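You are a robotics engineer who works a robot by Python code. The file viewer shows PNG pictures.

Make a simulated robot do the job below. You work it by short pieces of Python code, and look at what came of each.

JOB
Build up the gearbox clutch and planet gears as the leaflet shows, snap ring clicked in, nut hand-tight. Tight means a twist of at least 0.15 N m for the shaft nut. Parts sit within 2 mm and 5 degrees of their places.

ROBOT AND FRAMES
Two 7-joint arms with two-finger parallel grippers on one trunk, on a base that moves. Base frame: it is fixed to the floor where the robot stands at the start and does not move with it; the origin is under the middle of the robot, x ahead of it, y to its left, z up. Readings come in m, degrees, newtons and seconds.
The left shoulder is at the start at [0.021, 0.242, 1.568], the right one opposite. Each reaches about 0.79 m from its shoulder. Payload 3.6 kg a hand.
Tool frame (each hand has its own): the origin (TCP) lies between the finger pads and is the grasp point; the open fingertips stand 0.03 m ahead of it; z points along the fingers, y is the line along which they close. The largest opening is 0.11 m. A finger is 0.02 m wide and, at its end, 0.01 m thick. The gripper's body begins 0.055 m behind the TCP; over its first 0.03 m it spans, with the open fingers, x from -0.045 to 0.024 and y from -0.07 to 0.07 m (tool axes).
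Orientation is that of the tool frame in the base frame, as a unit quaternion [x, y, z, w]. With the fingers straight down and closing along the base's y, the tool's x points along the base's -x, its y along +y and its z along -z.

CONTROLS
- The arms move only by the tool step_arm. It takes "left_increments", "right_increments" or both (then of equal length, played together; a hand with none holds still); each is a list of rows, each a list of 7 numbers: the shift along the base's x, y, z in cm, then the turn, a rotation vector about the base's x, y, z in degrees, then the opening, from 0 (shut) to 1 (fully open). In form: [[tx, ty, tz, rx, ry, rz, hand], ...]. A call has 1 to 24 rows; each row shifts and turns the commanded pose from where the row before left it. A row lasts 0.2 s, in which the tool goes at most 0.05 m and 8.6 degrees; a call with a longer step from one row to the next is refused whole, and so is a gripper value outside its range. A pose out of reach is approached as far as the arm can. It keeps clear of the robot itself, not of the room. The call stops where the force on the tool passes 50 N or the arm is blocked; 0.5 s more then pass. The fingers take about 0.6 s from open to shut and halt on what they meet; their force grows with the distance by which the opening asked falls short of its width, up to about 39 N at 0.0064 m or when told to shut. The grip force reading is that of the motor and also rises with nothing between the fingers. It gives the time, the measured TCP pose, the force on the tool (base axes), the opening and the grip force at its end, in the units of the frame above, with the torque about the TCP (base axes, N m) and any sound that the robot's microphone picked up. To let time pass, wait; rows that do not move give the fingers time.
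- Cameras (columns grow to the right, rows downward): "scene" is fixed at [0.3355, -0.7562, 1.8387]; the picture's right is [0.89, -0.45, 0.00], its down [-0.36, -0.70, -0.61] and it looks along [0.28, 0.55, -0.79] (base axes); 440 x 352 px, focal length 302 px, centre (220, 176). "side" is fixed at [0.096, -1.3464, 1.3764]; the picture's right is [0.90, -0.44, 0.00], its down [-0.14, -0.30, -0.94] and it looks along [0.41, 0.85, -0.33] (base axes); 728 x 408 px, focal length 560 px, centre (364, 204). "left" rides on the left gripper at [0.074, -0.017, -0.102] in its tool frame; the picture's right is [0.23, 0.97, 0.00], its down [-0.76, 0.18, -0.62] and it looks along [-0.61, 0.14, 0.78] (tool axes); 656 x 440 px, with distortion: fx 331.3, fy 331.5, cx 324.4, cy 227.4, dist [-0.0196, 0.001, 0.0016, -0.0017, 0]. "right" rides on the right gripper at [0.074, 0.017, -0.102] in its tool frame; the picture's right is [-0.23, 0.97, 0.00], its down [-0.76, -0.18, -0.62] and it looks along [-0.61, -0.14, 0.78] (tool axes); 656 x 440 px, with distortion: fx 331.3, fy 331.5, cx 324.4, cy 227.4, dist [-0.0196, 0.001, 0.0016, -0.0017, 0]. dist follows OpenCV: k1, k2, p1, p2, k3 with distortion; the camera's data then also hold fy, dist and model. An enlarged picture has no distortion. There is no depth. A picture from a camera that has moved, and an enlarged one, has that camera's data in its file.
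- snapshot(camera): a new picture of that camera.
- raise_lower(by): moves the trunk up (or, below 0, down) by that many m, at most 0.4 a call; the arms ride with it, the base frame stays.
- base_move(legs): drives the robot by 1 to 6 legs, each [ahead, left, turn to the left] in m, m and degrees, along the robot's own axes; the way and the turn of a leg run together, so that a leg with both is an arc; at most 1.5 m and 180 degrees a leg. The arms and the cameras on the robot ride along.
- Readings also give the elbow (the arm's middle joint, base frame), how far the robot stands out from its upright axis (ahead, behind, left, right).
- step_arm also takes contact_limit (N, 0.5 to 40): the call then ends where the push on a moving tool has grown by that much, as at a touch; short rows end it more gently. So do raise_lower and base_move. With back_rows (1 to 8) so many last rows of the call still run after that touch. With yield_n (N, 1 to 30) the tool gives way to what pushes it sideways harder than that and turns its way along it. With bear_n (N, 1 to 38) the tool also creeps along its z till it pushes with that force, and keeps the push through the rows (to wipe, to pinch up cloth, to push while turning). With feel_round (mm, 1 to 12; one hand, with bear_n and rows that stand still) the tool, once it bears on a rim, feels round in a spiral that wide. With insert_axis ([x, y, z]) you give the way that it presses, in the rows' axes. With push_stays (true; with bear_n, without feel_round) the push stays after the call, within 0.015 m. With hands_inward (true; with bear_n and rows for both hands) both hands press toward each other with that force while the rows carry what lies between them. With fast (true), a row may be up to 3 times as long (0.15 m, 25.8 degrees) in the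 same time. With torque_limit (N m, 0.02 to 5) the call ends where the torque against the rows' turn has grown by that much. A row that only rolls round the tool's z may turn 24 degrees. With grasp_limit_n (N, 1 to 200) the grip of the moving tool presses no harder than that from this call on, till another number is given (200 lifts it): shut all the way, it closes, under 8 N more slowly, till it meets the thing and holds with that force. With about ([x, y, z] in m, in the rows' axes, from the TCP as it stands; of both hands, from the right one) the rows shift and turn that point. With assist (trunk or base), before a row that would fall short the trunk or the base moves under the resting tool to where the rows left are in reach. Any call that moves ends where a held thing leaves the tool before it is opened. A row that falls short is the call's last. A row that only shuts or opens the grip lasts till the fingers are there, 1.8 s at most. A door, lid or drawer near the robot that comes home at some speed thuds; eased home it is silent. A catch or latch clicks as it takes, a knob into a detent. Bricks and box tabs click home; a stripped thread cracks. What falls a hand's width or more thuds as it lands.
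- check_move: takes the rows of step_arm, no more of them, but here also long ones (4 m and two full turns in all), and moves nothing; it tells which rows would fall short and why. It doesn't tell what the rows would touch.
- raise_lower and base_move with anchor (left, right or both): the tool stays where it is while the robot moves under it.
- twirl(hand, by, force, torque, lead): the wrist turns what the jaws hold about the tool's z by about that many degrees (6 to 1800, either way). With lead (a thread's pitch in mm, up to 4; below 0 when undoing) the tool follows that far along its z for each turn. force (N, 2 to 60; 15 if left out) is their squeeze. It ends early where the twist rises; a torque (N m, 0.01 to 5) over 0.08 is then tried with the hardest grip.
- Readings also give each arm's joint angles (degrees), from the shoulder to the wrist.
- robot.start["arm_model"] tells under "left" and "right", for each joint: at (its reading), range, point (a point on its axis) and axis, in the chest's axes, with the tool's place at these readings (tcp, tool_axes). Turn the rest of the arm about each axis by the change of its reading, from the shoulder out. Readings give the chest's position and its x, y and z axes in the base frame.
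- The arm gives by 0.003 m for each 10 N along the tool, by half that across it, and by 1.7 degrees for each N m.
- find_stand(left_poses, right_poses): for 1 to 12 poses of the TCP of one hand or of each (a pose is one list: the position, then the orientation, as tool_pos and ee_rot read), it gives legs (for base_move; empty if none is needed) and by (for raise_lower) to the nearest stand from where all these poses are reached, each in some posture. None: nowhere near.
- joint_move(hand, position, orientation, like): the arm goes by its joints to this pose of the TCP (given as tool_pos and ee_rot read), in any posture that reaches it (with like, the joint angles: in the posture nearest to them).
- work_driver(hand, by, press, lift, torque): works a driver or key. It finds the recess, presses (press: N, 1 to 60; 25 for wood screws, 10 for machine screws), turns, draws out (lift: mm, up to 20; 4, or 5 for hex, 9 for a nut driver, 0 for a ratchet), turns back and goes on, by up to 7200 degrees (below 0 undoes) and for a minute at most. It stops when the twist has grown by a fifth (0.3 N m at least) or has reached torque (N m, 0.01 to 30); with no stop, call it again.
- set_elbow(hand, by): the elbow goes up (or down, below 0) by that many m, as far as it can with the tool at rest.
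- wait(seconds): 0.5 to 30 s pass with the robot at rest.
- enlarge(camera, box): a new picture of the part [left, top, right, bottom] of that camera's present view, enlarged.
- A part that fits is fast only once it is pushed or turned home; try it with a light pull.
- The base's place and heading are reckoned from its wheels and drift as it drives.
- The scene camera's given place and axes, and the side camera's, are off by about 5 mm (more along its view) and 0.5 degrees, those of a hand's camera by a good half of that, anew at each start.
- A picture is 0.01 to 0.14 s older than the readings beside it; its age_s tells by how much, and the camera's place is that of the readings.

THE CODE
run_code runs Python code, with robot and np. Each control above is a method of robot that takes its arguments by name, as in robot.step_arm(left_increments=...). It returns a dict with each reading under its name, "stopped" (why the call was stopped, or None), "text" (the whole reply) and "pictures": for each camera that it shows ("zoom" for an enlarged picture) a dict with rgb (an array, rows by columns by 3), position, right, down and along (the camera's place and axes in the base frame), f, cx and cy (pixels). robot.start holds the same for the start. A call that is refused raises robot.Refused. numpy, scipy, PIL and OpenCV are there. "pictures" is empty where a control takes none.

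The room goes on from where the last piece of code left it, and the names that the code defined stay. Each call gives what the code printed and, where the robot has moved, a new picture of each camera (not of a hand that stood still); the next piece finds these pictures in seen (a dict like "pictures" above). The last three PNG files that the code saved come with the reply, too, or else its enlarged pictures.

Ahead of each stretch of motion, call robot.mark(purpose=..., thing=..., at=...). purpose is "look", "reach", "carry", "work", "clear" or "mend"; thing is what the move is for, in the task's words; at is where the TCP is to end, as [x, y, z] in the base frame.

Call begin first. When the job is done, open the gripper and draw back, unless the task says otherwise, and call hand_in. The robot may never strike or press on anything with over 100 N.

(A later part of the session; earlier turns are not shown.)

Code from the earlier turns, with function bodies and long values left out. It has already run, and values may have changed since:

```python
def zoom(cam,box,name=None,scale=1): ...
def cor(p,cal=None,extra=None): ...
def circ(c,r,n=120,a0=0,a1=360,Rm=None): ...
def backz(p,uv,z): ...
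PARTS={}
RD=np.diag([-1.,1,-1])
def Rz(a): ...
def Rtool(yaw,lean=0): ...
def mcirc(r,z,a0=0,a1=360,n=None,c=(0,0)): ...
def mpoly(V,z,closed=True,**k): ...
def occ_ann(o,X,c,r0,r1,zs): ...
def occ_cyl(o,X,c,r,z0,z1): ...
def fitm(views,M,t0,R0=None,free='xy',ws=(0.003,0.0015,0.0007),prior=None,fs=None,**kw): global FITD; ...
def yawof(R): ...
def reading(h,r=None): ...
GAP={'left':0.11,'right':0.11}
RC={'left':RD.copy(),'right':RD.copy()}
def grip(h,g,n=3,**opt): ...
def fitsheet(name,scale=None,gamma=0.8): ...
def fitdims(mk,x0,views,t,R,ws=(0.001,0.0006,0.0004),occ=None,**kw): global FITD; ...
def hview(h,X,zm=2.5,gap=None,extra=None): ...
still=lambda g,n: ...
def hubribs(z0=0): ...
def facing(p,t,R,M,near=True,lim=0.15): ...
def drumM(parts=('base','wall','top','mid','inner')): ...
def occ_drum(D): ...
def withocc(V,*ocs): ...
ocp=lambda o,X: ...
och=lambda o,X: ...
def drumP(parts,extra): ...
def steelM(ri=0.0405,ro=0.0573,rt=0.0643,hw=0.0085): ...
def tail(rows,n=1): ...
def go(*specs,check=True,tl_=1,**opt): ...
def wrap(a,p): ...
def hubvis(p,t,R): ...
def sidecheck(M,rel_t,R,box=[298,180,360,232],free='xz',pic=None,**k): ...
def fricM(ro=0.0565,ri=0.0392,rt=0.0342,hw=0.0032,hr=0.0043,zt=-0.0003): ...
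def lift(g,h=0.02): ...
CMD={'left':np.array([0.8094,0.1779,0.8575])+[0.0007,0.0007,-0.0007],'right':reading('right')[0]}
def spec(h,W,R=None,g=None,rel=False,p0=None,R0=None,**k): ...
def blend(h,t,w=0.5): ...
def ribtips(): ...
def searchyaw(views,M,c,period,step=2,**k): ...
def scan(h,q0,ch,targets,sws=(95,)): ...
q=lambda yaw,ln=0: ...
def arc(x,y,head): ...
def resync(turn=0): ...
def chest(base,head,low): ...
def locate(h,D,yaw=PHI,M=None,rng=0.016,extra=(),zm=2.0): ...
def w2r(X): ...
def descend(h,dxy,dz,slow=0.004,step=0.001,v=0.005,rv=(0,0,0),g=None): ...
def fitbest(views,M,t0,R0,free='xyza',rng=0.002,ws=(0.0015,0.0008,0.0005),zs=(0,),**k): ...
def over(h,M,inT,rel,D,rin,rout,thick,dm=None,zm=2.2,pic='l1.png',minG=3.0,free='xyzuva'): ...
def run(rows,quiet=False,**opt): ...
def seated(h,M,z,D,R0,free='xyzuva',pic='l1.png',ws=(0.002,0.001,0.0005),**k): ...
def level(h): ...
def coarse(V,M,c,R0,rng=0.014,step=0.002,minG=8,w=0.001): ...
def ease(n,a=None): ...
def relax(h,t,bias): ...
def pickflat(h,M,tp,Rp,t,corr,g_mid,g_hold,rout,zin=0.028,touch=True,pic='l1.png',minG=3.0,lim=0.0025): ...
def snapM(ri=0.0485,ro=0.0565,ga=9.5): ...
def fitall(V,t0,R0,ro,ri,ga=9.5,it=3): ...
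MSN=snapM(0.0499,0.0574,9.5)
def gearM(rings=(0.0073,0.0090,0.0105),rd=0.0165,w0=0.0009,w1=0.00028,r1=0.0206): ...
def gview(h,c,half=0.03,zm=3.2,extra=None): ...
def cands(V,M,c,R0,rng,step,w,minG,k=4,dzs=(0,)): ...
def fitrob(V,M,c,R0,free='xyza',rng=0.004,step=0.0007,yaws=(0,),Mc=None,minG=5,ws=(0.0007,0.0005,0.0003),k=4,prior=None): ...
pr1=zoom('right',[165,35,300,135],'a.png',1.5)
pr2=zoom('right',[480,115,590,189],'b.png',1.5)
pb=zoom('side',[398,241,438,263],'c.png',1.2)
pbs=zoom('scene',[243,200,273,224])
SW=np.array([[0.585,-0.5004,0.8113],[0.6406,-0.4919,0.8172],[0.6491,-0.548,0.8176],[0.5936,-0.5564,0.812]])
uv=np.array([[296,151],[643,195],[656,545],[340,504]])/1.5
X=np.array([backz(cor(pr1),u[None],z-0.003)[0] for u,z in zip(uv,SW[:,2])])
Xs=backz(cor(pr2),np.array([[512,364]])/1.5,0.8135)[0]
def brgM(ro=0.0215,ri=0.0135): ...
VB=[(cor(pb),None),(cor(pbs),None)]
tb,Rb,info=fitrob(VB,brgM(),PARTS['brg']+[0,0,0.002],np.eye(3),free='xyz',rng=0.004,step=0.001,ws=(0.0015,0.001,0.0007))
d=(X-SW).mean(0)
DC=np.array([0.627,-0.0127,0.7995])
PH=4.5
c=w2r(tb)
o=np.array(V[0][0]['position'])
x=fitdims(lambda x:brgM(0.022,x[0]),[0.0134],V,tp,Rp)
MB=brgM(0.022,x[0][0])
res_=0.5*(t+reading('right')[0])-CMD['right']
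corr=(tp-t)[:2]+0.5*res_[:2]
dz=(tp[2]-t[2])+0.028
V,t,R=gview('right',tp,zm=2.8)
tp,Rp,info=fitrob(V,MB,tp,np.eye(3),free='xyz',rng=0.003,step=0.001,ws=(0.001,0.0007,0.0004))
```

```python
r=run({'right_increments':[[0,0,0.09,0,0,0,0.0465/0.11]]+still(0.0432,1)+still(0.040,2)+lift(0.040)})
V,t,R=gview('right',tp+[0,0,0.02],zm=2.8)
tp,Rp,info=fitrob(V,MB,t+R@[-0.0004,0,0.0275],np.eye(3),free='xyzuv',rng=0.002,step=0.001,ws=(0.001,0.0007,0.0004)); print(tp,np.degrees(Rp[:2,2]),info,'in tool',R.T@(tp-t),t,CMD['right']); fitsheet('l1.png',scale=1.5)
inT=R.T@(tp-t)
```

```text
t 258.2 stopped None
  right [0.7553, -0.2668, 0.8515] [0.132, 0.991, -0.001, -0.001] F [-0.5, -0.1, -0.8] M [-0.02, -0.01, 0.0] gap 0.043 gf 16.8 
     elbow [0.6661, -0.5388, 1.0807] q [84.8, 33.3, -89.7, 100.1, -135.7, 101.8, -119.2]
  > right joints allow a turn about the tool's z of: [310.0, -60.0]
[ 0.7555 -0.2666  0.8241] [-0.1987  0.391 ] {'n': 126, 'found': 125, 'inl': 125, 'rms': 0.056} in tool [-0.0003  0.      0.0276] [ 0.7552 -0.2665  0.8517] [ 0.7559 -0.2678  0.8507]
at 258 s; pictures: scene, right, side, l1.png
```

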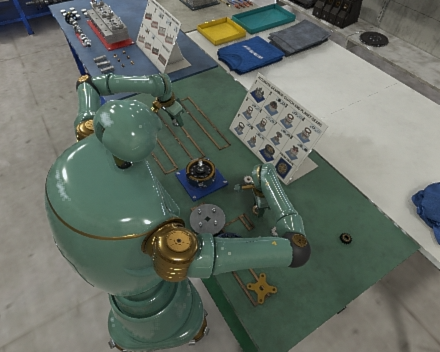

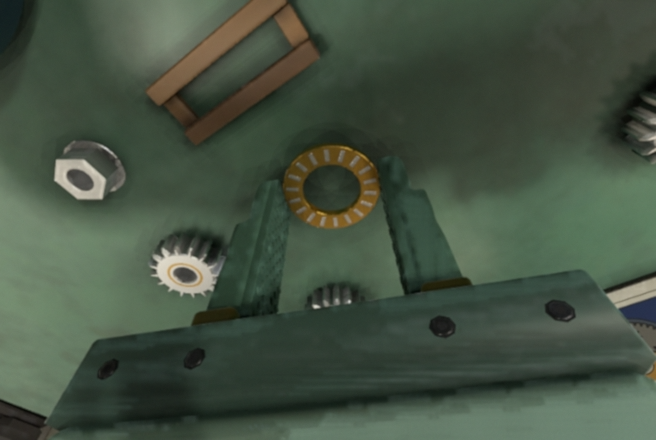

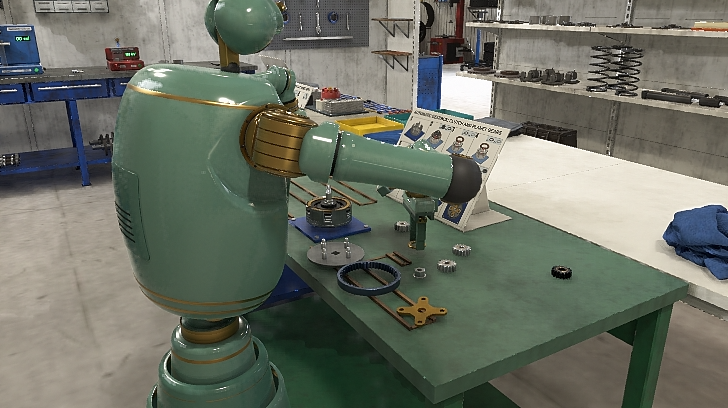

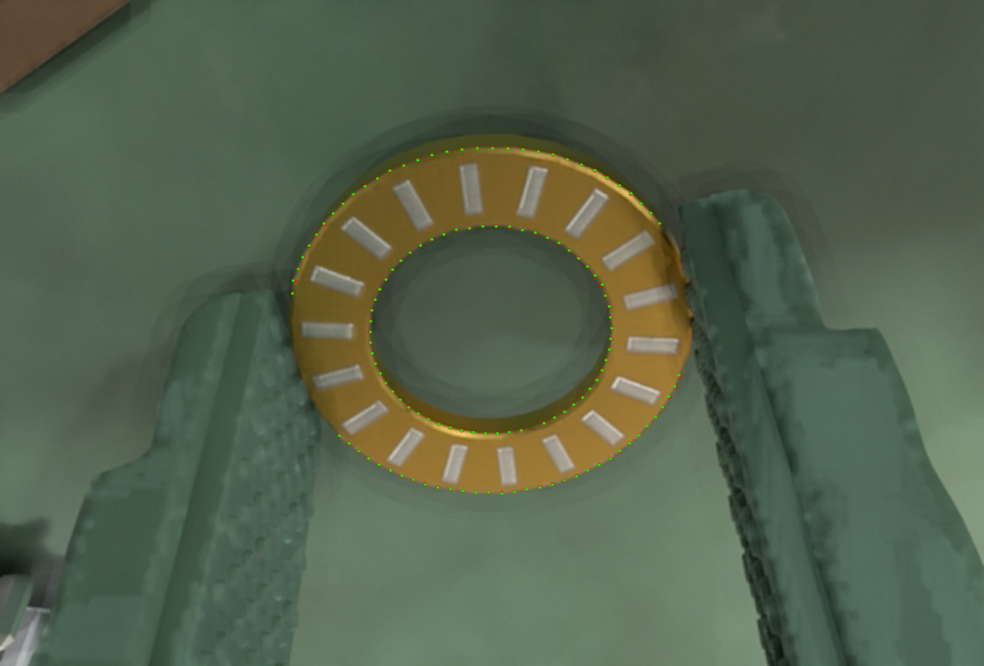

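```python
robot.mark(purpose='carry',thing='thrust bearing',at=[float(DC[0]),float(DC[1]),0.901])
t0=CMD['right']
r=go(spec('right',[[t0[0]-0.015,t0[1]+0.03,0.91],[0.665,-0.09,0.967],[DC[0],DC[1],0.962]],R=Rtool(-40),rad=0.04))
t,R=reading('right'); tb_=t+R@inT
DC,PH=locate('right',DC,PH,M=drumM(('base','wall','top')),rng=0.006,extra=(lambda o,X:occ_ann(o,X,tb_,0.012,0.024,[tb_[2],tb_[2]-0.004]),))
fitsheet('l1.png')
```

```text
t 261.2 stopped None
  right [0.6256, -0.0118, 0.963] [0.343, 0.939, -0.002, -0.001] F [-0.3, -0.4, -0.5] M [-0.04, -0.02, -0.01] gap 0.043 gf 17.0 
     elbow [0.654, -0.2972, 1.1227] q [94.1, -12.1, -83.4, 80.3, -137.6, 119.4, -79.1]
  > right joints allow a turn about the tool's z of: [260.0, -100.0]
drum [ 0.6304 -0.0118  0.8   ] 4.258885603974926 {'n': 1356, 'found': 261, 'inl': 250, 'rms': 0.114, 'd': array([-0.63,  0.88,  0.52,  0.  ,  0.  , -0.24]), 'sd': array([0.03, 0.03, 0.07, 0.03])} (93, np.float64(0.004), np.float64(0.0))
at 261 s; pictures: scene, right, side, l1.png
```

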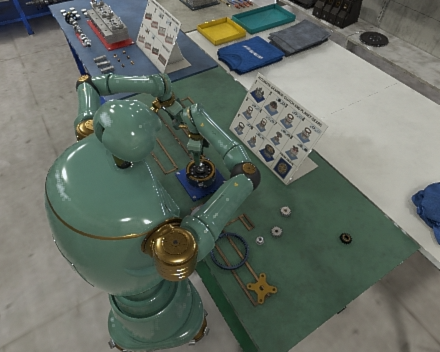

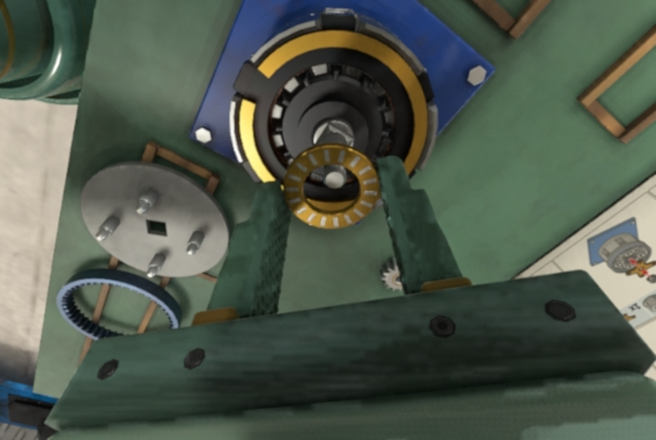

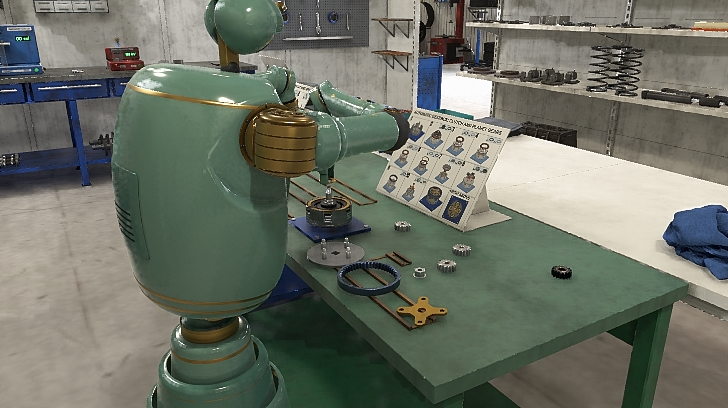

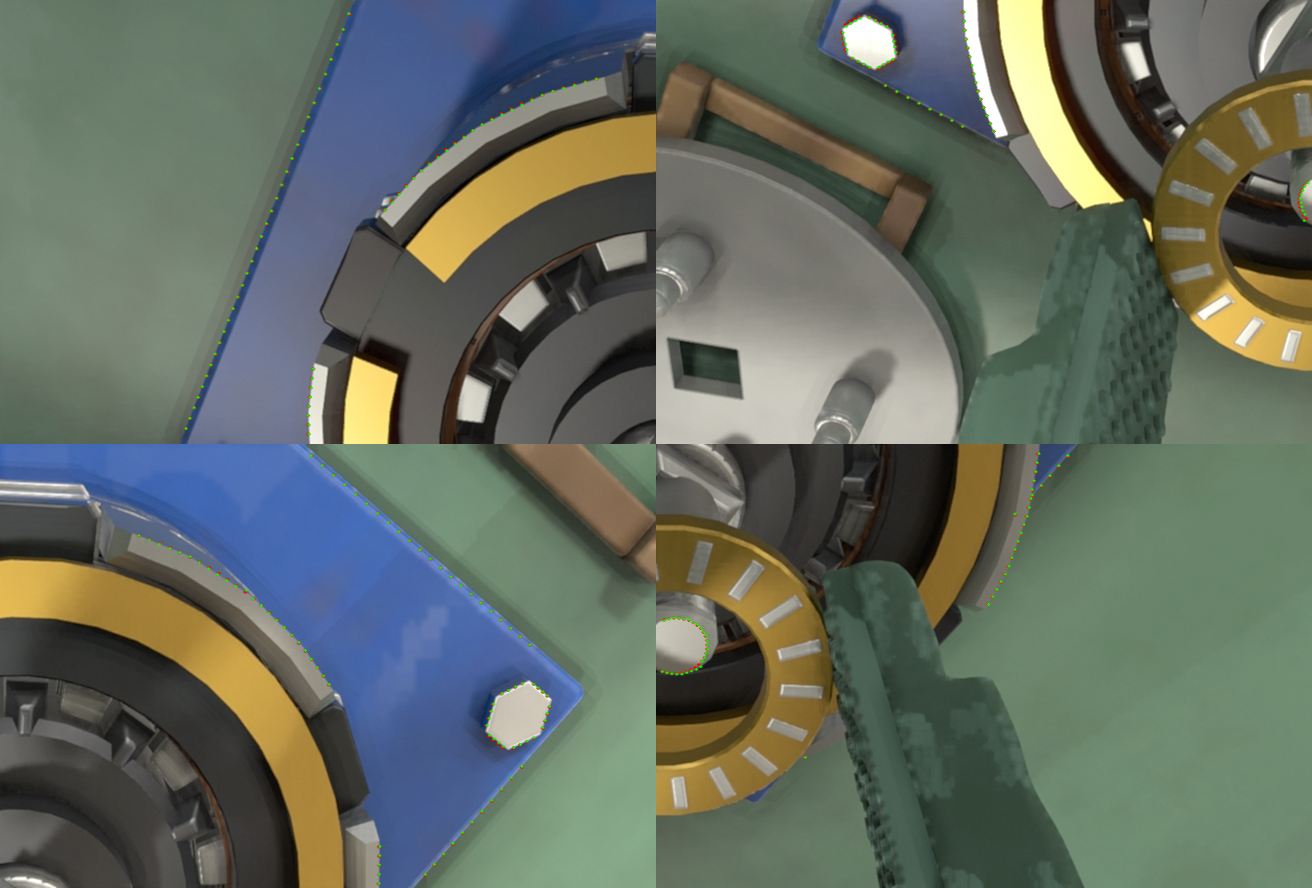

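```python
pcar=zoom('right',[45,145,260,289],'a.png',2); pring=zoom('right',[40,255,190,356],'b.png',1.5)
t,R=reading('right'); DC=np.array([DC[0],DC[1],0.7997])
MSNz=MSN.copy(); MSNz[:,2]+=0.0677
def DM2(p,t,R): return np.vstack([drumM(('base','wall','top','mid'))(p,t,R),MSNz[::2]])
tg=np.array([DC[0],DC[1],0.7997+0.0875])-RC['right']@inT; t0=CMD['right']
r=go(spec('right',[[tg[0],tg[1],t0[2]-0.008],tg],rad=0.004,v=0.014))
tp,Rp,td,Rd,V,t,R=over('right',MB,inT,0,DC,0.0133,0.022,0.004,dm=DM2,free='xyz',minG=5); print(t,CMD['right'])
```

```text
t 262.5 stopped None
  right [0.6288, -0.0095, 0.9151] [0.341, 0.94, -0.003, -0.002] F [-0.3, -0.4, -1.7] M [-0.03, 0.01, -0.04] gap 0.043 gf 16.0 
     elbow [0.6489, -0.3007, 1.094] q [88.2, -12.0, -86.0, 78.7, -140.9, 115.4, -78.6]
  > right joints allow a turn about the tool's z of: [260.0, -100.0]
part [ 0.6288 -0.0093  0.8869] yaw -40.13 tilt [0.35 0.23] 120 143 in tool [0.0001 0.0001 0.0268]
drum [ 0.6288 -0.0115  0.7991] yaw 4.63 {'n': 1996, 'found': 481, 'inl': 426, 'rms': 0.11, 'd': array([-1.6 ,  0.28, -0.63]), 'sd': array([0.02, 0.02, 0.05, 0.03])}
part - drum [ 0.04  2.25 87.85] yaw diff -44.76
[ 0.629  -0.0093  0.9138] [ 0.6301 -0.0117  0.9148]
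at 263 s; pictures: scene, right, side, a.png, b.png, l1.png
```

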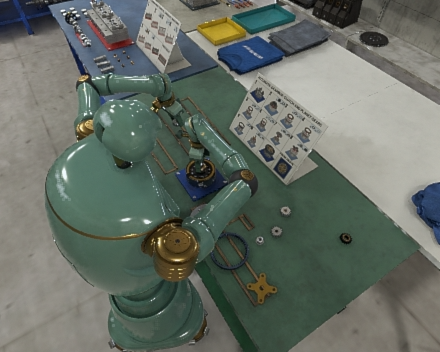

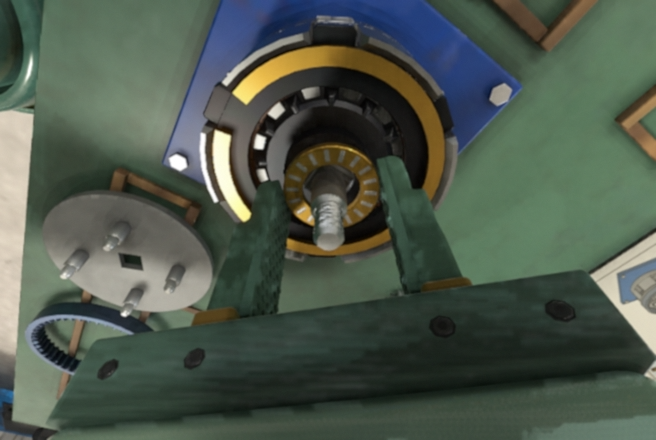

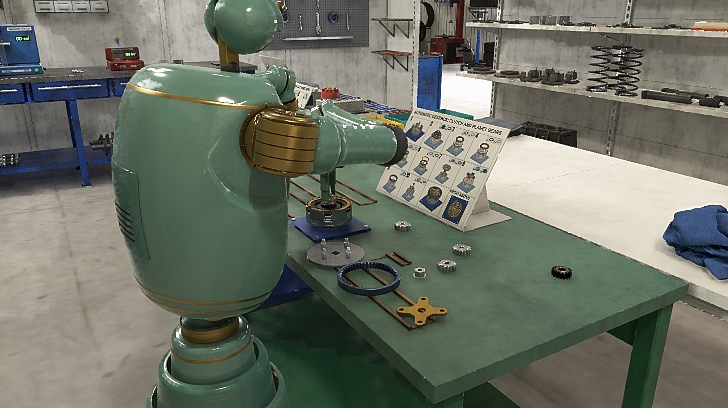

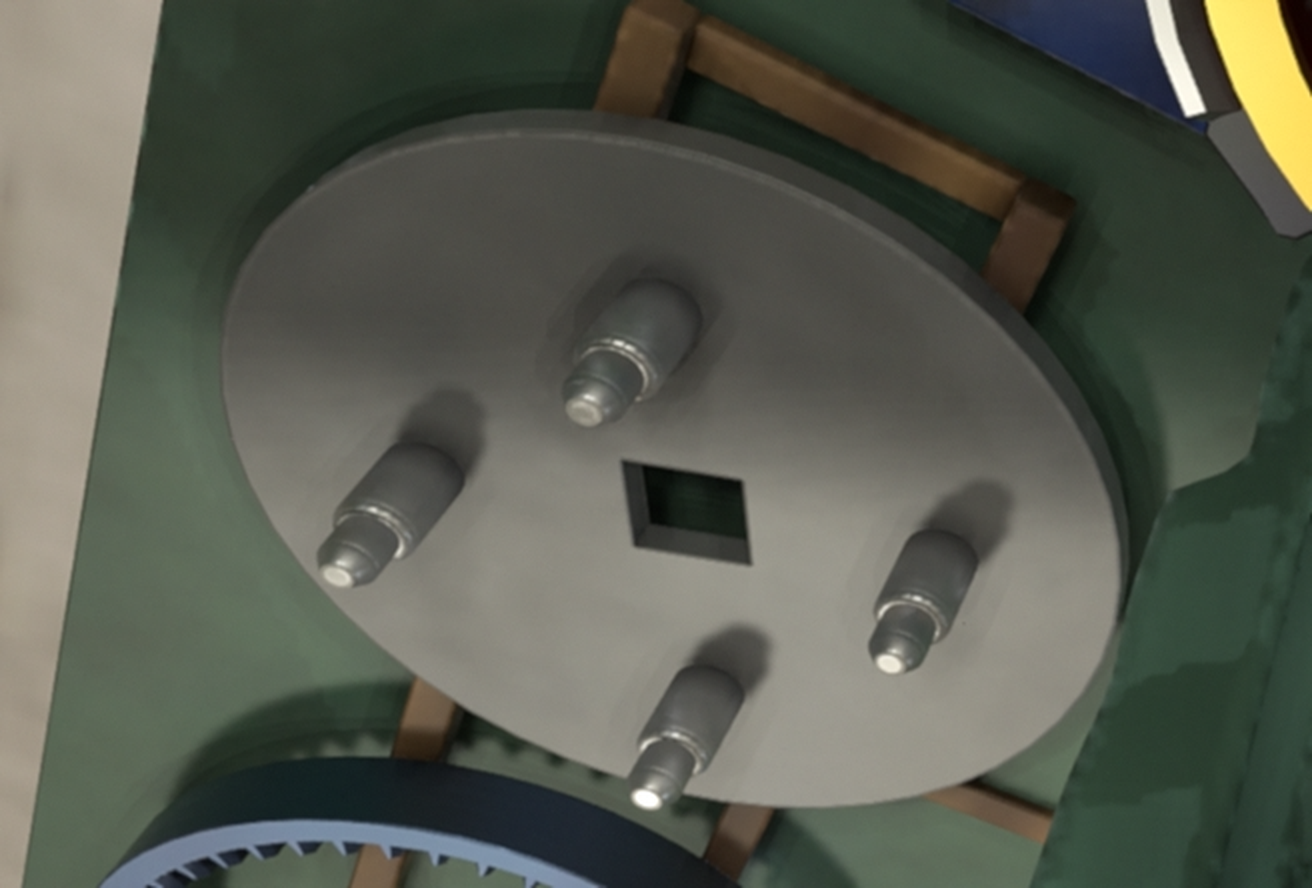

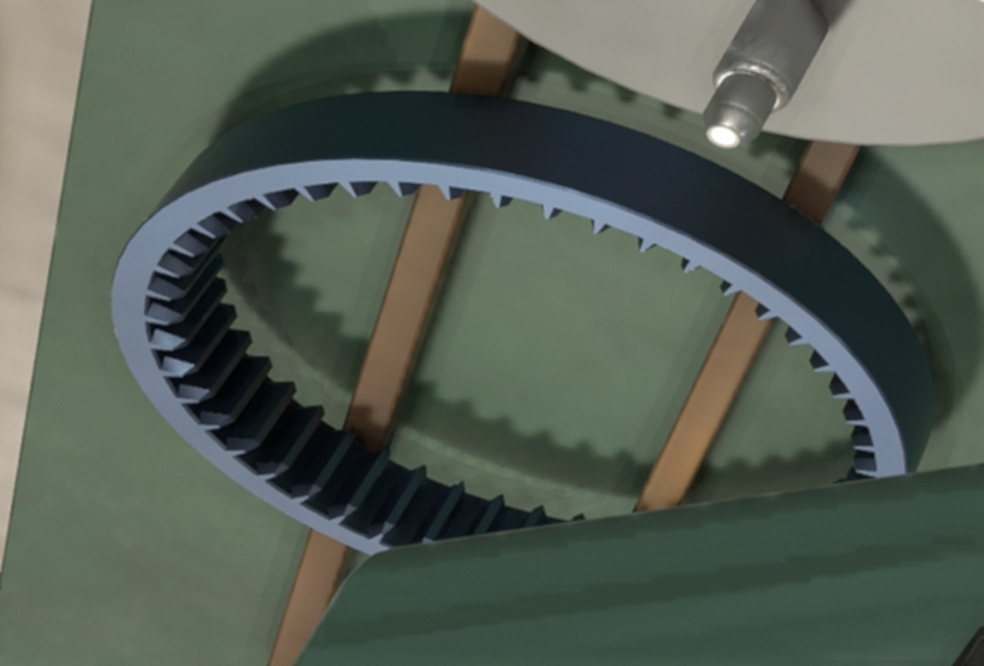

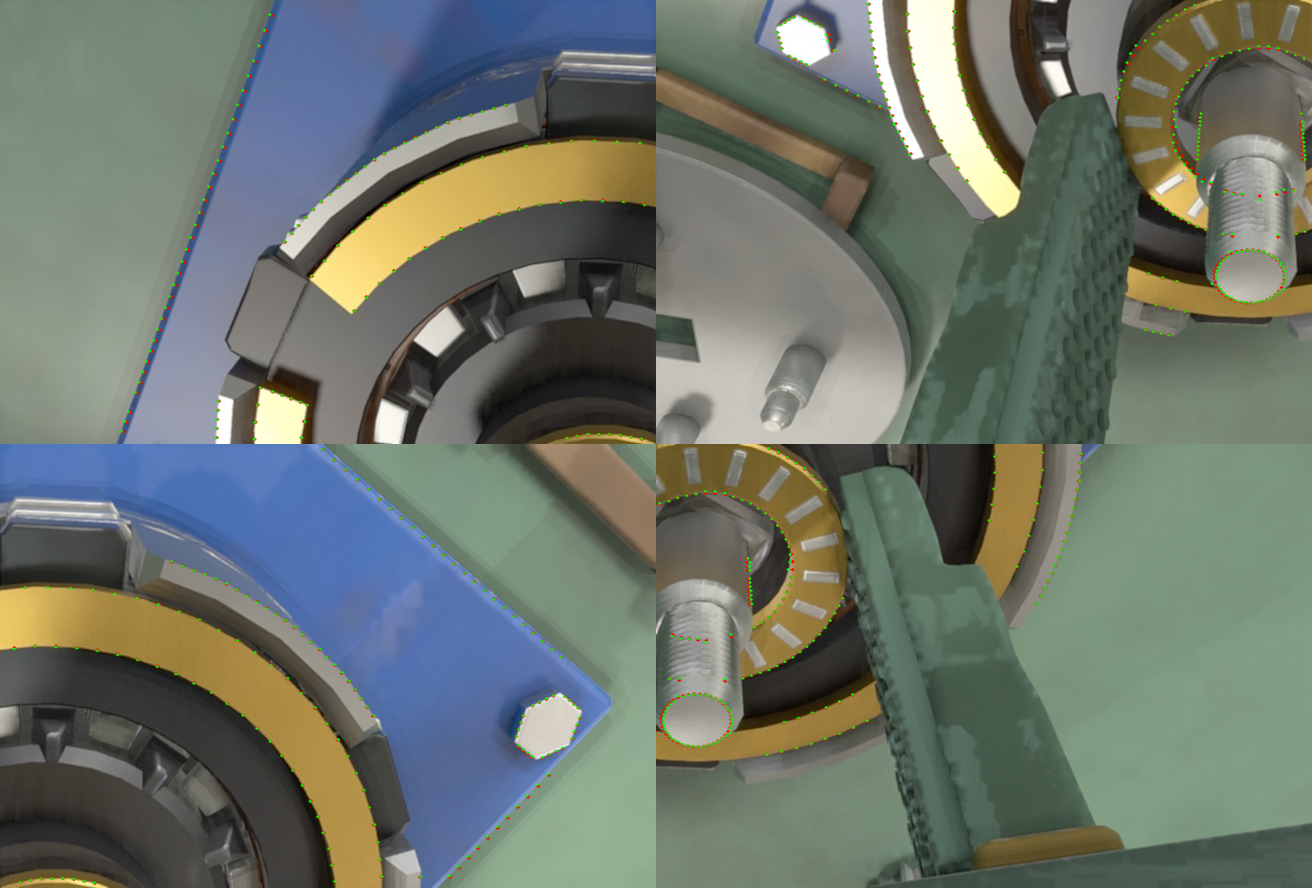

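```python
g=GAP['right']
r=run({'right_increments':[[-0.02,-0.04,-0.1,0,0,0,g/0.11],[-0.02,-0.03,-0.1,0,0,0,g/0.11],[0,0,-0.08,0,0,0,g/0.11]]+still(g,1)})
tp,Rp,td,Rd,V,t,R=over('right',MB,inT,0,DC,0.0133,0.022,0.004,dm=DM2,free='xyz',minG=5,pic='l1.png'); print(t,CMD['right'])
```

```text
t 263.4 stopped None
  right [0.6285, -0.0124, 0.9127] [0.341, 0.94, -0.003, -0.002] F [-0.2, 0.6, -0.8] M [0.02, -0.01, 0.0] gap 0.043 gf 16.3 
     elbow [0.6522, -0.2985, 1.0882] q [87.9, -11.8, -86.1, 79.0, -141.0, 115.2, -78.4]
  > right joints allow a turn about the tool's z of: [260.0, -100.0]
part [ 0.6273 -0.0116  0.8852] yaw -40.12 tilt [0.3 0.2] 121 144 in tool [0.0002 0.0001 0.0267]
drum [ 0.6274 -0.0128  0.7999] yaw 4.61 {'n': 1992, 'found': 463, 'inl': 418, 'rms': 0.113, 'd': array([-2.95, -1.01,  0.19]), 'sd': array([0.02, 0.02, 0.05, 0.03])}
part - drum [-0.15  1.19 85.32] yaw diff -44.73
[ 0.6275 -0.0117  0.9119] [ 0.6297 -0.0124  0.912 ]
at 263 s; pictures: scene, side, l1.png
```

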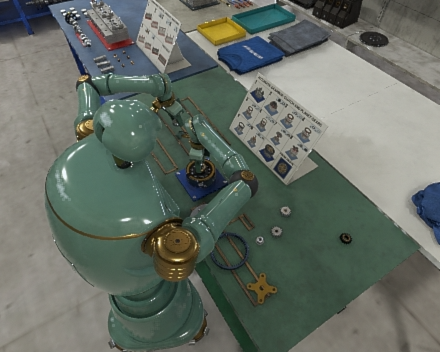

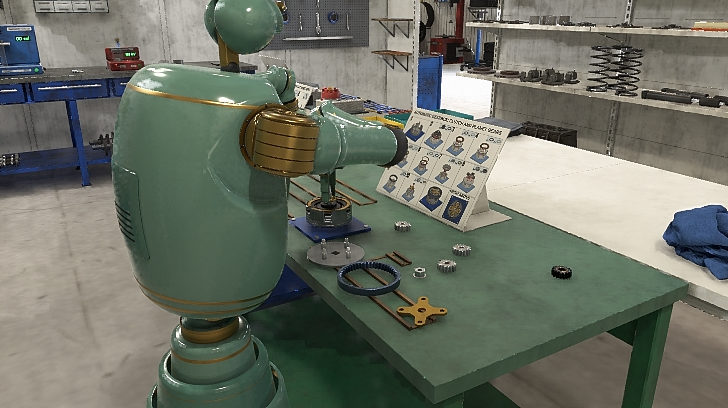

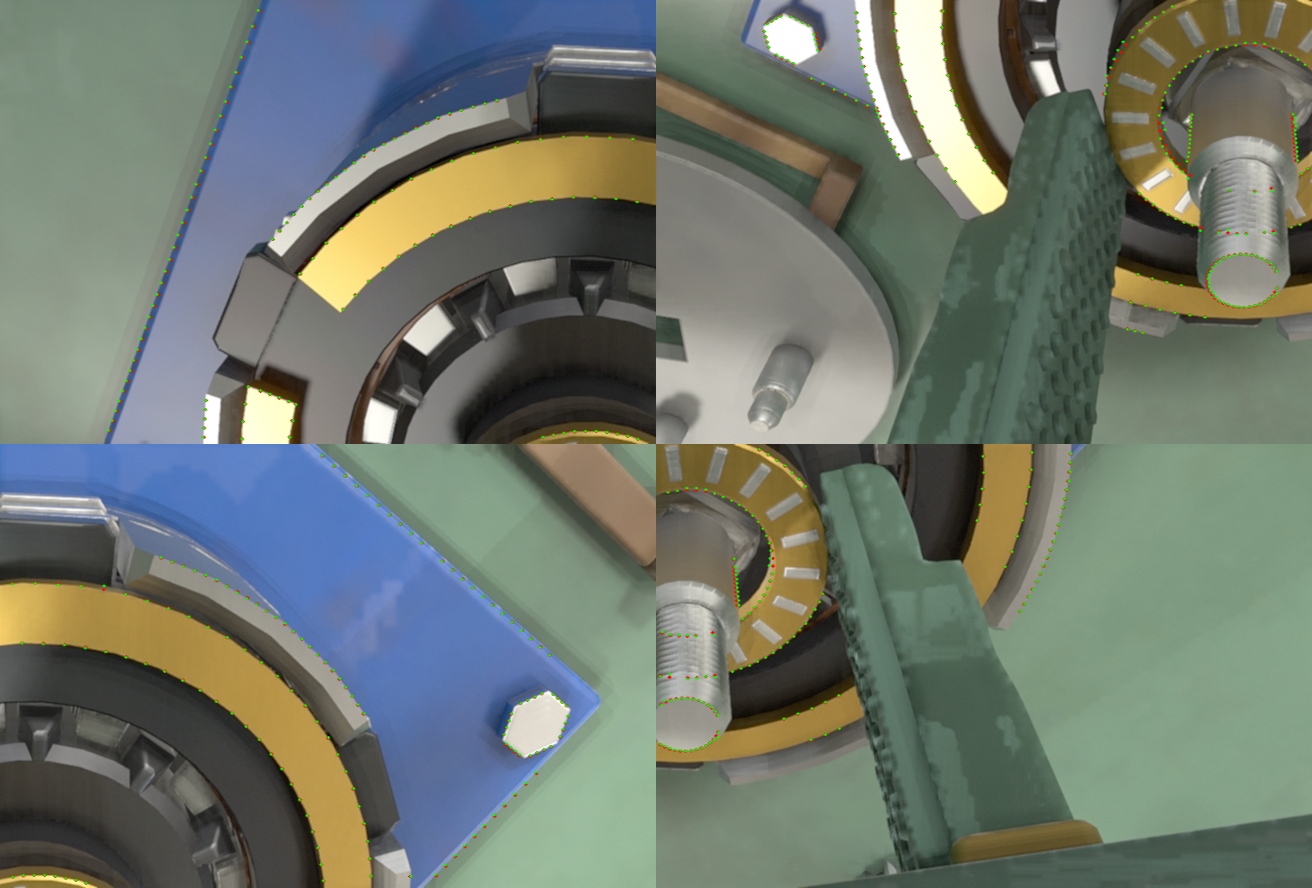

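```python
r=run(descend('right',(-0.0002,-0.0008),-0.0135,slow=0.011,step=0.0012,v=0.001),contact_limit=3.5)
tp,Rp,td,Rd,V,t,R=over('right',MB,inT,0,DC,0.0133,0.022,0.004,dm=DM2,free='xyzuv',minG=5,pic='l1.png'); print(t,CMD['right'])
zoom('side',[311,188,347,214],'s.png',1.3)
```

```text
t 266.6 stopped stopped in row 13 (right hand): the force on the tool changed by as much as was asked; the commanded pose now lies on the row's line, as far along as the tool got
  right [0.6282, -0.0126, 0.9008] [0.341, 0.94, -0.002, -0.003] F [0.6, 1.2, -0.7] M [0.05, 0.01, 0.03] gap 0.043 gf 16.8 
     elbow [0.6508, -0.3027, 1.0829] q [86.8, -11.4, -86.9, 79.3, -141.4, 114.0, -77.8]
  > right joints allow a turn about the tool's z of: [260.0, -100.0]
  > stopped in row 13 (right hand): the force on the tool changed by as much as was asked; the commanded pose now lies on the row's line, as far along as the tool got
part [ 0.6288 -0.0123  0.8753] yaw -40.25 tilt [ 0.69 -0.28] 99 138 in tool [0.0003 0.0001 0.0265]
drum [ 0.6292 -0.012   0.8003] yaw 4.49 {'n': 1808, 'found': 385, 'inl': 365, 'rms': 0.123, 'd': array([-1.17, -0.15,  0.6 ]), 'sd': array([0.03, 0.02, 0.05, 0.04])}
part - drum [-0.39 -0.29 75.  ] yaw diff -44.74
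[ 0.6291 -0.0125  0.9018] [ 0.6295 -0.0132  0.9008]
at 267 s; pictures: scene, right, side, l1.png, s.png
```

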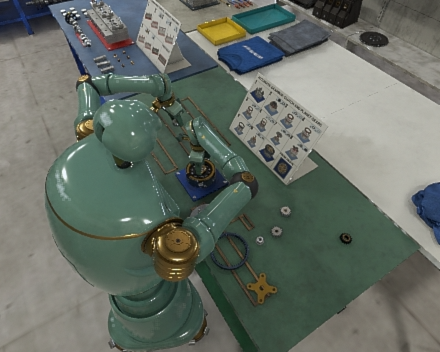

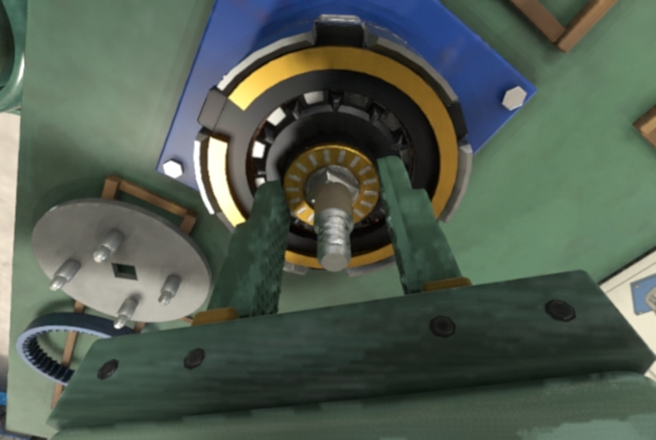

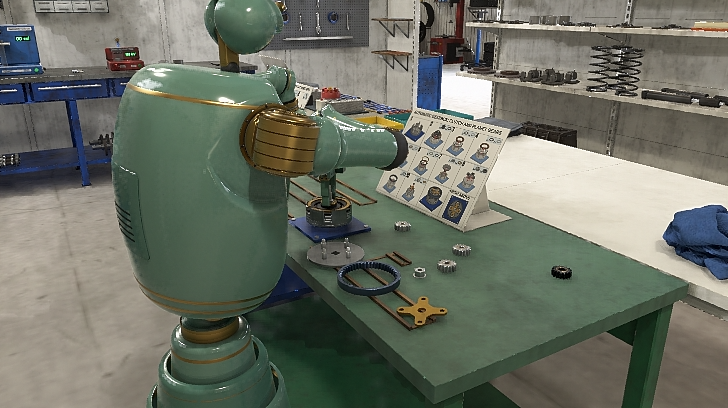

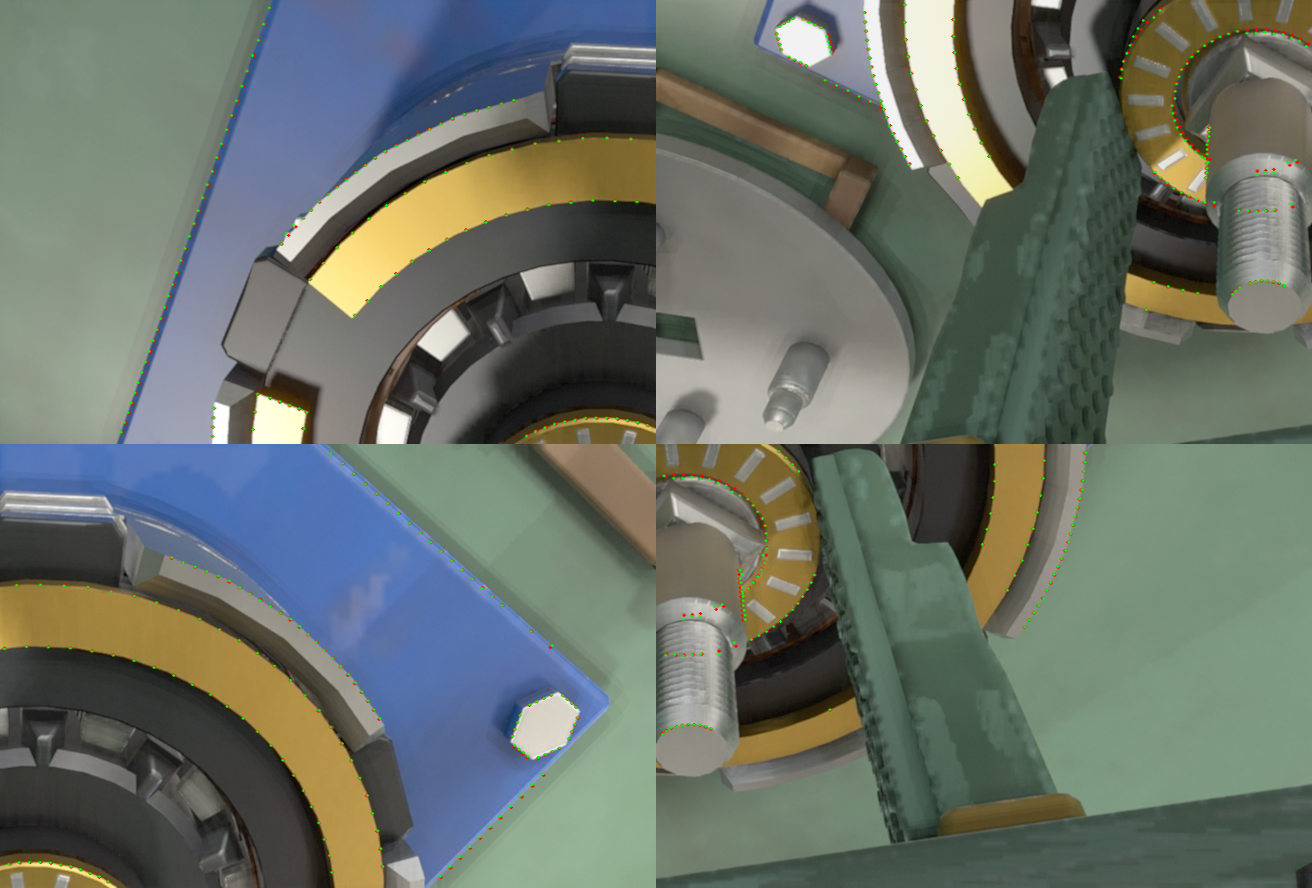

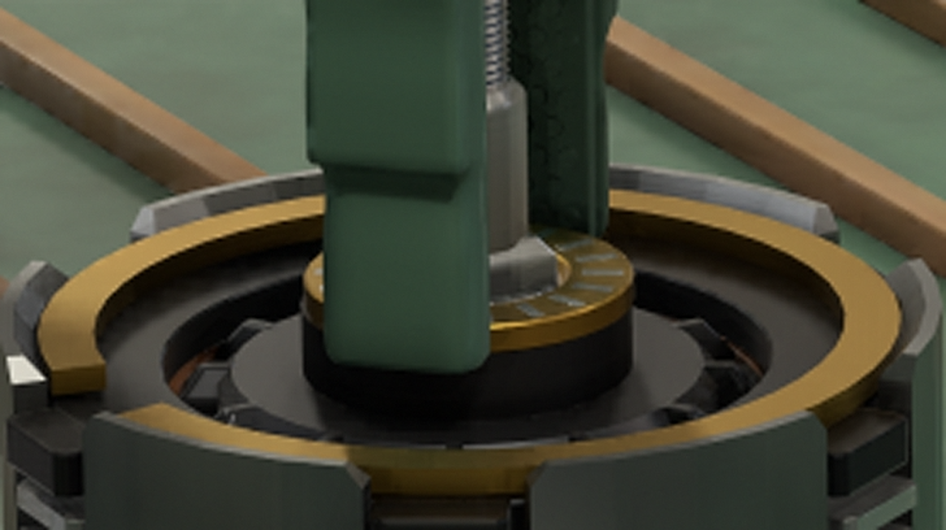

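```python
DC=np.array([0.629,-0.012,0.7997]); PH=4.5; DCR=np.array([0.6296,-0.013,0.7997])
def carM(ro=0.069,hs=0.0093,zt=0.026,rt=0.002,rp=0.04,pins=True):
    L=[mcirc(ro,0,n=160),mpoly([[hs,hs],[-hs,hs],[-hs,-hs],[hs,-hs]],0,n=14)]
    if pins: L+=[mcirc(rt,zt,n=14,c=(rp*np.cos(a),rp*np.sin(a))) for a in np.arange(4)*np.pi/2]
    return np.vstack(L)
Vc=[(cor(pcar),None)]; c=w2r([0.5707,-0.2045,0.8155]); print(c)
X=backz(Vc[0][0],np.array([[623,460],[744,480],[751,565],[636,546]])/2,c[2]); print(X.mean(0),np.linalg.norm(X-np.roll(X,1,0),axis=1))
Xp=backz(Vc[0][0],np.array([[583,410],[888,662],[646,797],[338,574]])/2,c[2]+0.026); print(Xp.mean(0),np.linalg.norm(Xp-Xp.mean(0),axis=1),np.degrees(np.arctan2(*(Xp-Xp.mean(0))[:,1::-1].T)))
tc,Rc,info=fitrob(Vc,carM(pins=False),X.mean(0),Rz(24.5),rng=0.002,step=0.001,ws=(0.0012,0.0008,0.0005)); print(tc,yawof(Rc),info)
x=fitdims(lambda x:carM(*x),[0.069,0.0093,0.026,0.002],Vc,tc,Rc,ws=(0.001,0.0006)); print(x[0]*1000,x[1:]); fitsheet('l1.png',scale=2)
```

```text
[ 0.5655 -0.2066  0.8127]
[ 0.5651 -0.2081  0.8127] [0.0182 0.0185 0.0183 0.0182]
[ 0.5647 -0.2079  0.8387] [0.04   0.0399 0.0401 0.0398] [ 114.4575   24.3417  -65.6788 -155.8176]
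[ 0.565  -0.2078  0.813 ] 24.464928733944152 {'n': 216, 'found': 212, 'inl': 179, 'rms': 0.142}
[68.9976  9.2317 26.2991  2.1501] (269, 231, 0.122)
at 267 s; pictures: l1.png
```

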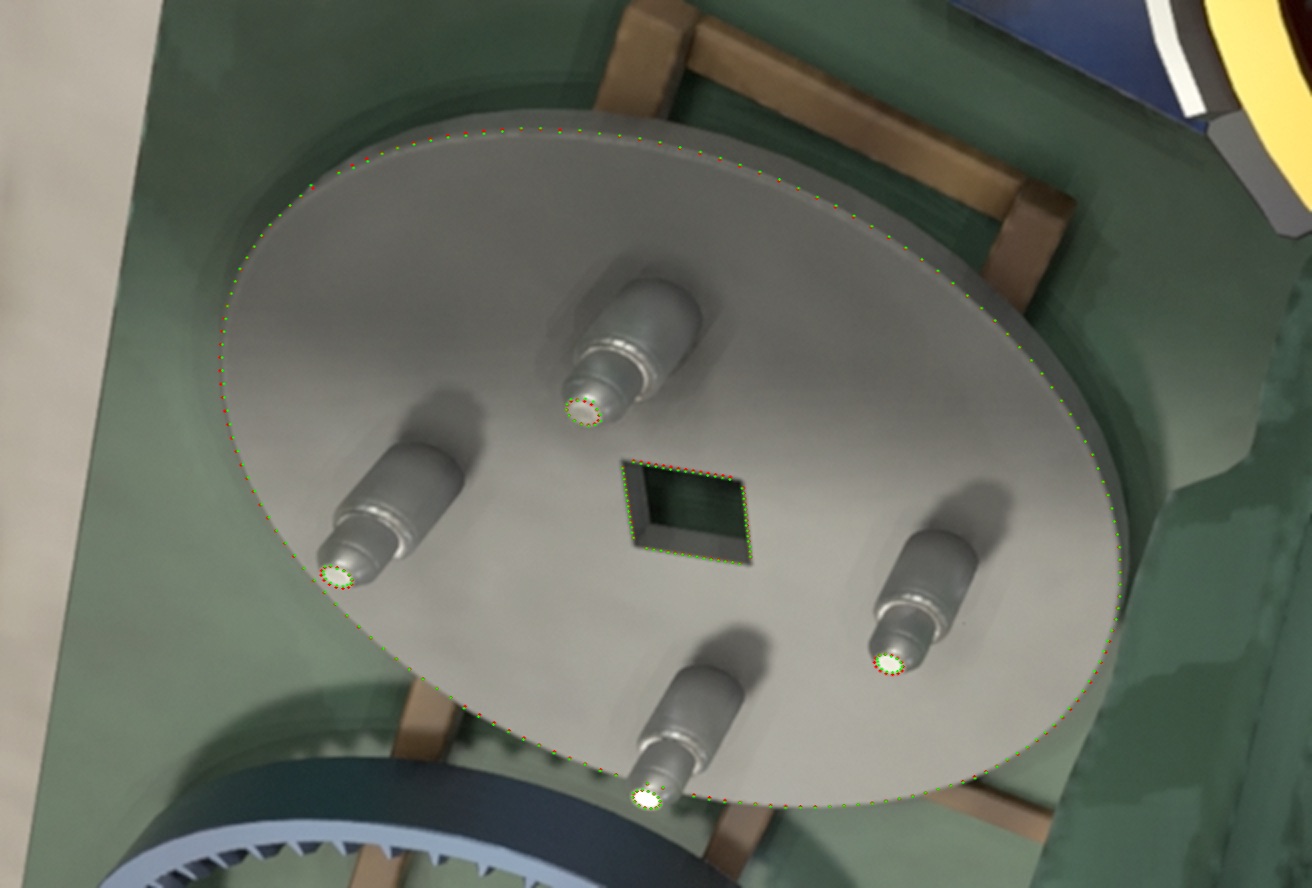

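```python
robot.mark(purpose='clear',thing='thrust bearing',at=[0.629,-0.013,0.965])
r=grip('right',0.050,2)
V,t,R=gview('right',DC+[0,0,0.074],zm=2.8,extra=lambda o,X:occ_cyl(o,X,DC,0.0095,DC[2]+0.075,DC[2]+0.121))
tp,Rp,info=fitrob(V,MB,DC+[0,0,0.074],np.eye(3),free='xyzuv',rng=0.002,step=0.001,ws=(0.001,0.0007,0.0004)); print(tp-DC,np.degrees(Rp[:2,2]),info,'in tool',R.T@(tp-t))
MC=carM(0.069,0.00925,0.0262,0.0021)
robot.mark(purpose='reach',thing='carrier',at=[0.565,-0.208,0.846])
t0=CMD['right']
r=go(spec('right',[[t0[0],t0[1],0.968],[0.60,-0.10,0.968],[tc[0]+0.003,tc[1]+0.008,0.905],[tc[0],tc[1],0.876]],R=Rtool(yawof(Rc)-90),g=0.102,rad=0.025,gwin=(0.1,0.7),rwin=(0.2,0.9)))
V,t,R=hview('right',circ(tc,0.075),2.0)
tp,Rp,info=fitrob(V,MC,tc,Rc,rng=0.003,step=0.001,ws=(0.0012,0.0008,0.0005),minG=3); print(tp,yawof(Rp),info,'in tool',R.T@(tp-t),yawof(R@RD),t,CMD['right']); fitsheet('l1.png')
```

```text
t 267.3 stopped None
  right [0.6278, -0.0125, 0.9007] [0.341, 0.94, -0.002, -0.003] F [-0.7, 0.9, 0.4] M [-0.03, 0.03, 0.01] gap 0.0496 gf 0.3 
     elbow [0.6488, -0.3013, 1.0826] q [86.8, -11.5, -86.9, 79.2, -141.3, 114.0, -77.8]
  > right joints allow a turn about the tool's z of: [260.0, -100.0]
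[ 0.     -0.0006  0.0746] [-0.0832  0.1069] {'n': 116, 'found': 110, 'inl': 107, 'rms': 0.083} in tool [-0.0005  0.0003  0.0275]
t 270.1 stopped None
  right [0.5641, -0.2071, 0.8757] [0.541, 0.841, -0.001, -0.001] F [0.8, 0.5, 0.0] M [-0.01, 0.01, 0.02] gap 0.102 gf 0.0 
     elbow [0.6728, -0.4778, 1.0498] q [80.4, 21.1, -91.1, 129.3, -148.7, 117.1, -36.5]
  > right joints allow a turn about the tool's z of: [220.0, -160.0]
[ 0.564  -0.2083  0.8134] 24.662591608554486 {'n': 504, 'found': 355, 'inl': 318, 'rms': 0.13} in tool [-0.0007  0.0004  0.0626] -65.63460850040806 [ 0.5634 -0.2077  0.876 ] [ 0.565  -0.2078  0.876 ]
at 270 s; pictures: scene, right, side, l1.png
```

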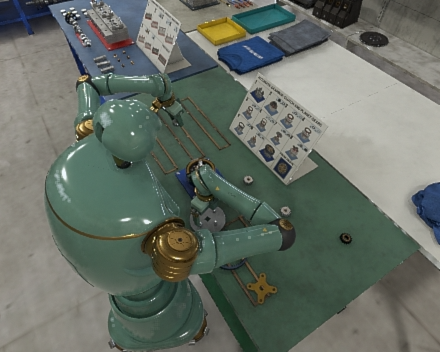

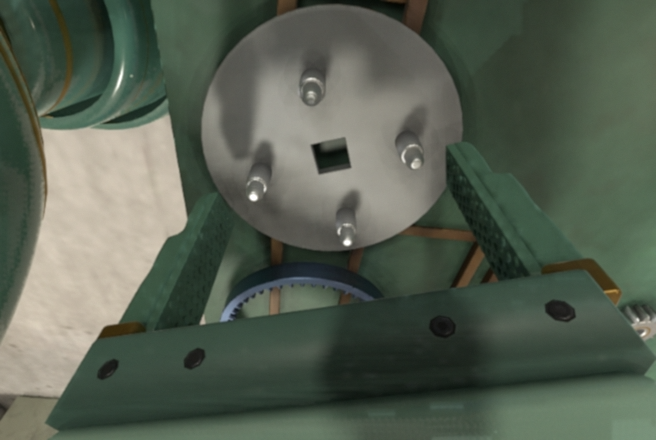

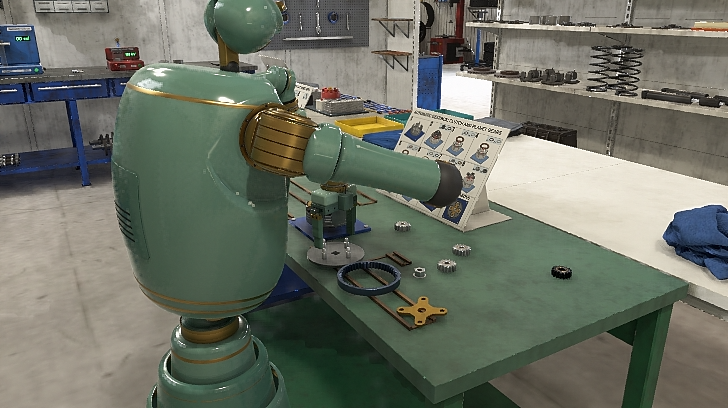

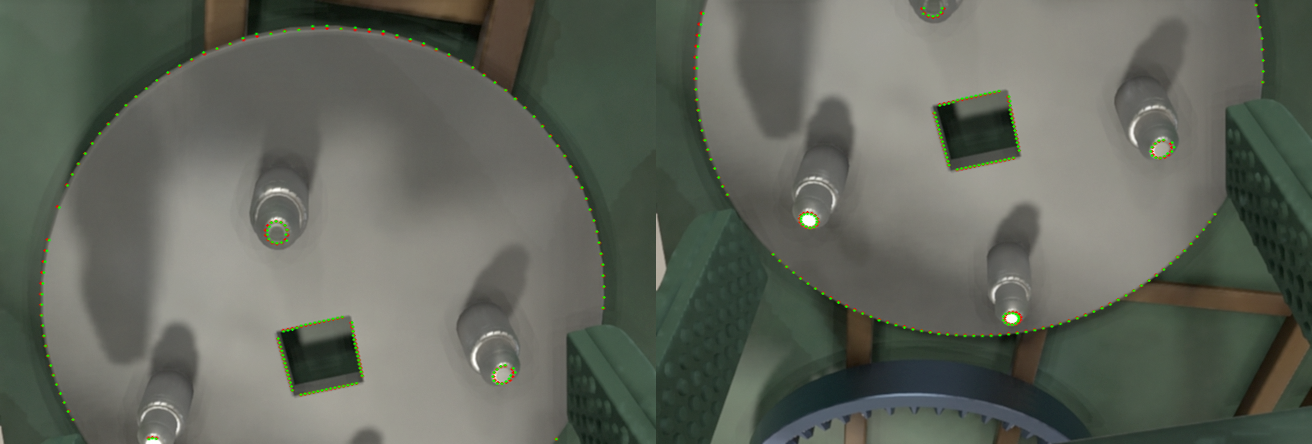

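```python
d=tp-t
r=run(tail(descend('right',(0,-0.0003),d[2]+0.0335,slow=0.003,step=0.003,v=0.008,rv=(0,0,0.2),g=0.099),1))
V,t,R=hview('right',circ(tp,0.075),2.0)
tp,Rp,info=fitrob(V,MC,tp,Rp,rng=0.002,step=0.001,ws=(0.0012,0.0008,0.0005),minG=3); off=R.T@(tp-t); print(tp,yawof(Rp),info,'in tool',off,yawof(R@RD))
assert np.abs(off[:2]).max()<0.002 and 0.0315<off[2]<0.0355
r=run({'right_increments':still(0.094,1)+still(0.090,1)+still(0.0845,2)+lift(0.0845)})
V,t,R=hview('right',circ(tp+[0,0,0.02],0.075),2.0)
tp,Rp,info=fitrob(V,MC,t+R@off,Rp,free='xyzuva',rng=0.002,step=0.001,ws=(0.0012,0.0008,0.0005),minG=3); inT=R.T@(tp-t); rel=yawof(Rp)-yawof(R@RD); print(tp,yawof(Rp),np.degrees(Rp[:2,2]),info,'in tool',inT,rel,np.degrees((R.T@Rp[:,2])[:2])); fitsheet('l1.png')
```

```text
t 271.4 stopped None
  right [0.564, -0.2085, 0.8471] [0.541, 0.841, -0.001, -0.001] F [0.2, 0.7, 0.7] M [0.02, 0.03, 0.02] gap 0.0989 gf 0.0 
     elbow [0.6661, -0.478, 1.0462] q [79.6, 21.5, -95.9, 127.2, -149.3, 111.0, -34.2]
  > right joints allow a turn about the tool's z of: [220.0, -180.0]
[ 0.5637 -0.207   0.8138] 24.803852443186873 {'n': 752, 'found': 246, 'inl': 203, 'rms': 0.129} in tool [ 0.0009 -0.0003  0.0339] -65.59998678369402
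t 273.9 stopped None
  right [0.5639, -0.2078, 0.8662] [0.541, 0.841, -0.001, -0.002] F [0.0, -0.2, -7.2] M [0.01, 0.05, 0.02] gap 0.0918 gf 38.1 
     elbow [0.6716, -0.4771, 1.0564] q [81.8, 21.3, -94.1, 128.6, -146.8, 112.7, -34.0]
  > right joints allow a turn about the tool's z of: [220.0, -170.0]
[ 0.5647 -0.2078  0.8336] 24.525763714195172 [ 0.2638 -0.0614] {'n': 748, 'found': 240, 'inl': 233, 'rms': 0.12} in tool [-0.0001  0.0001  0.0334] 90.149418261574 [-0.2182 -0.02  ]
at 274 s; pictures: scene, right, side, l1.png
```

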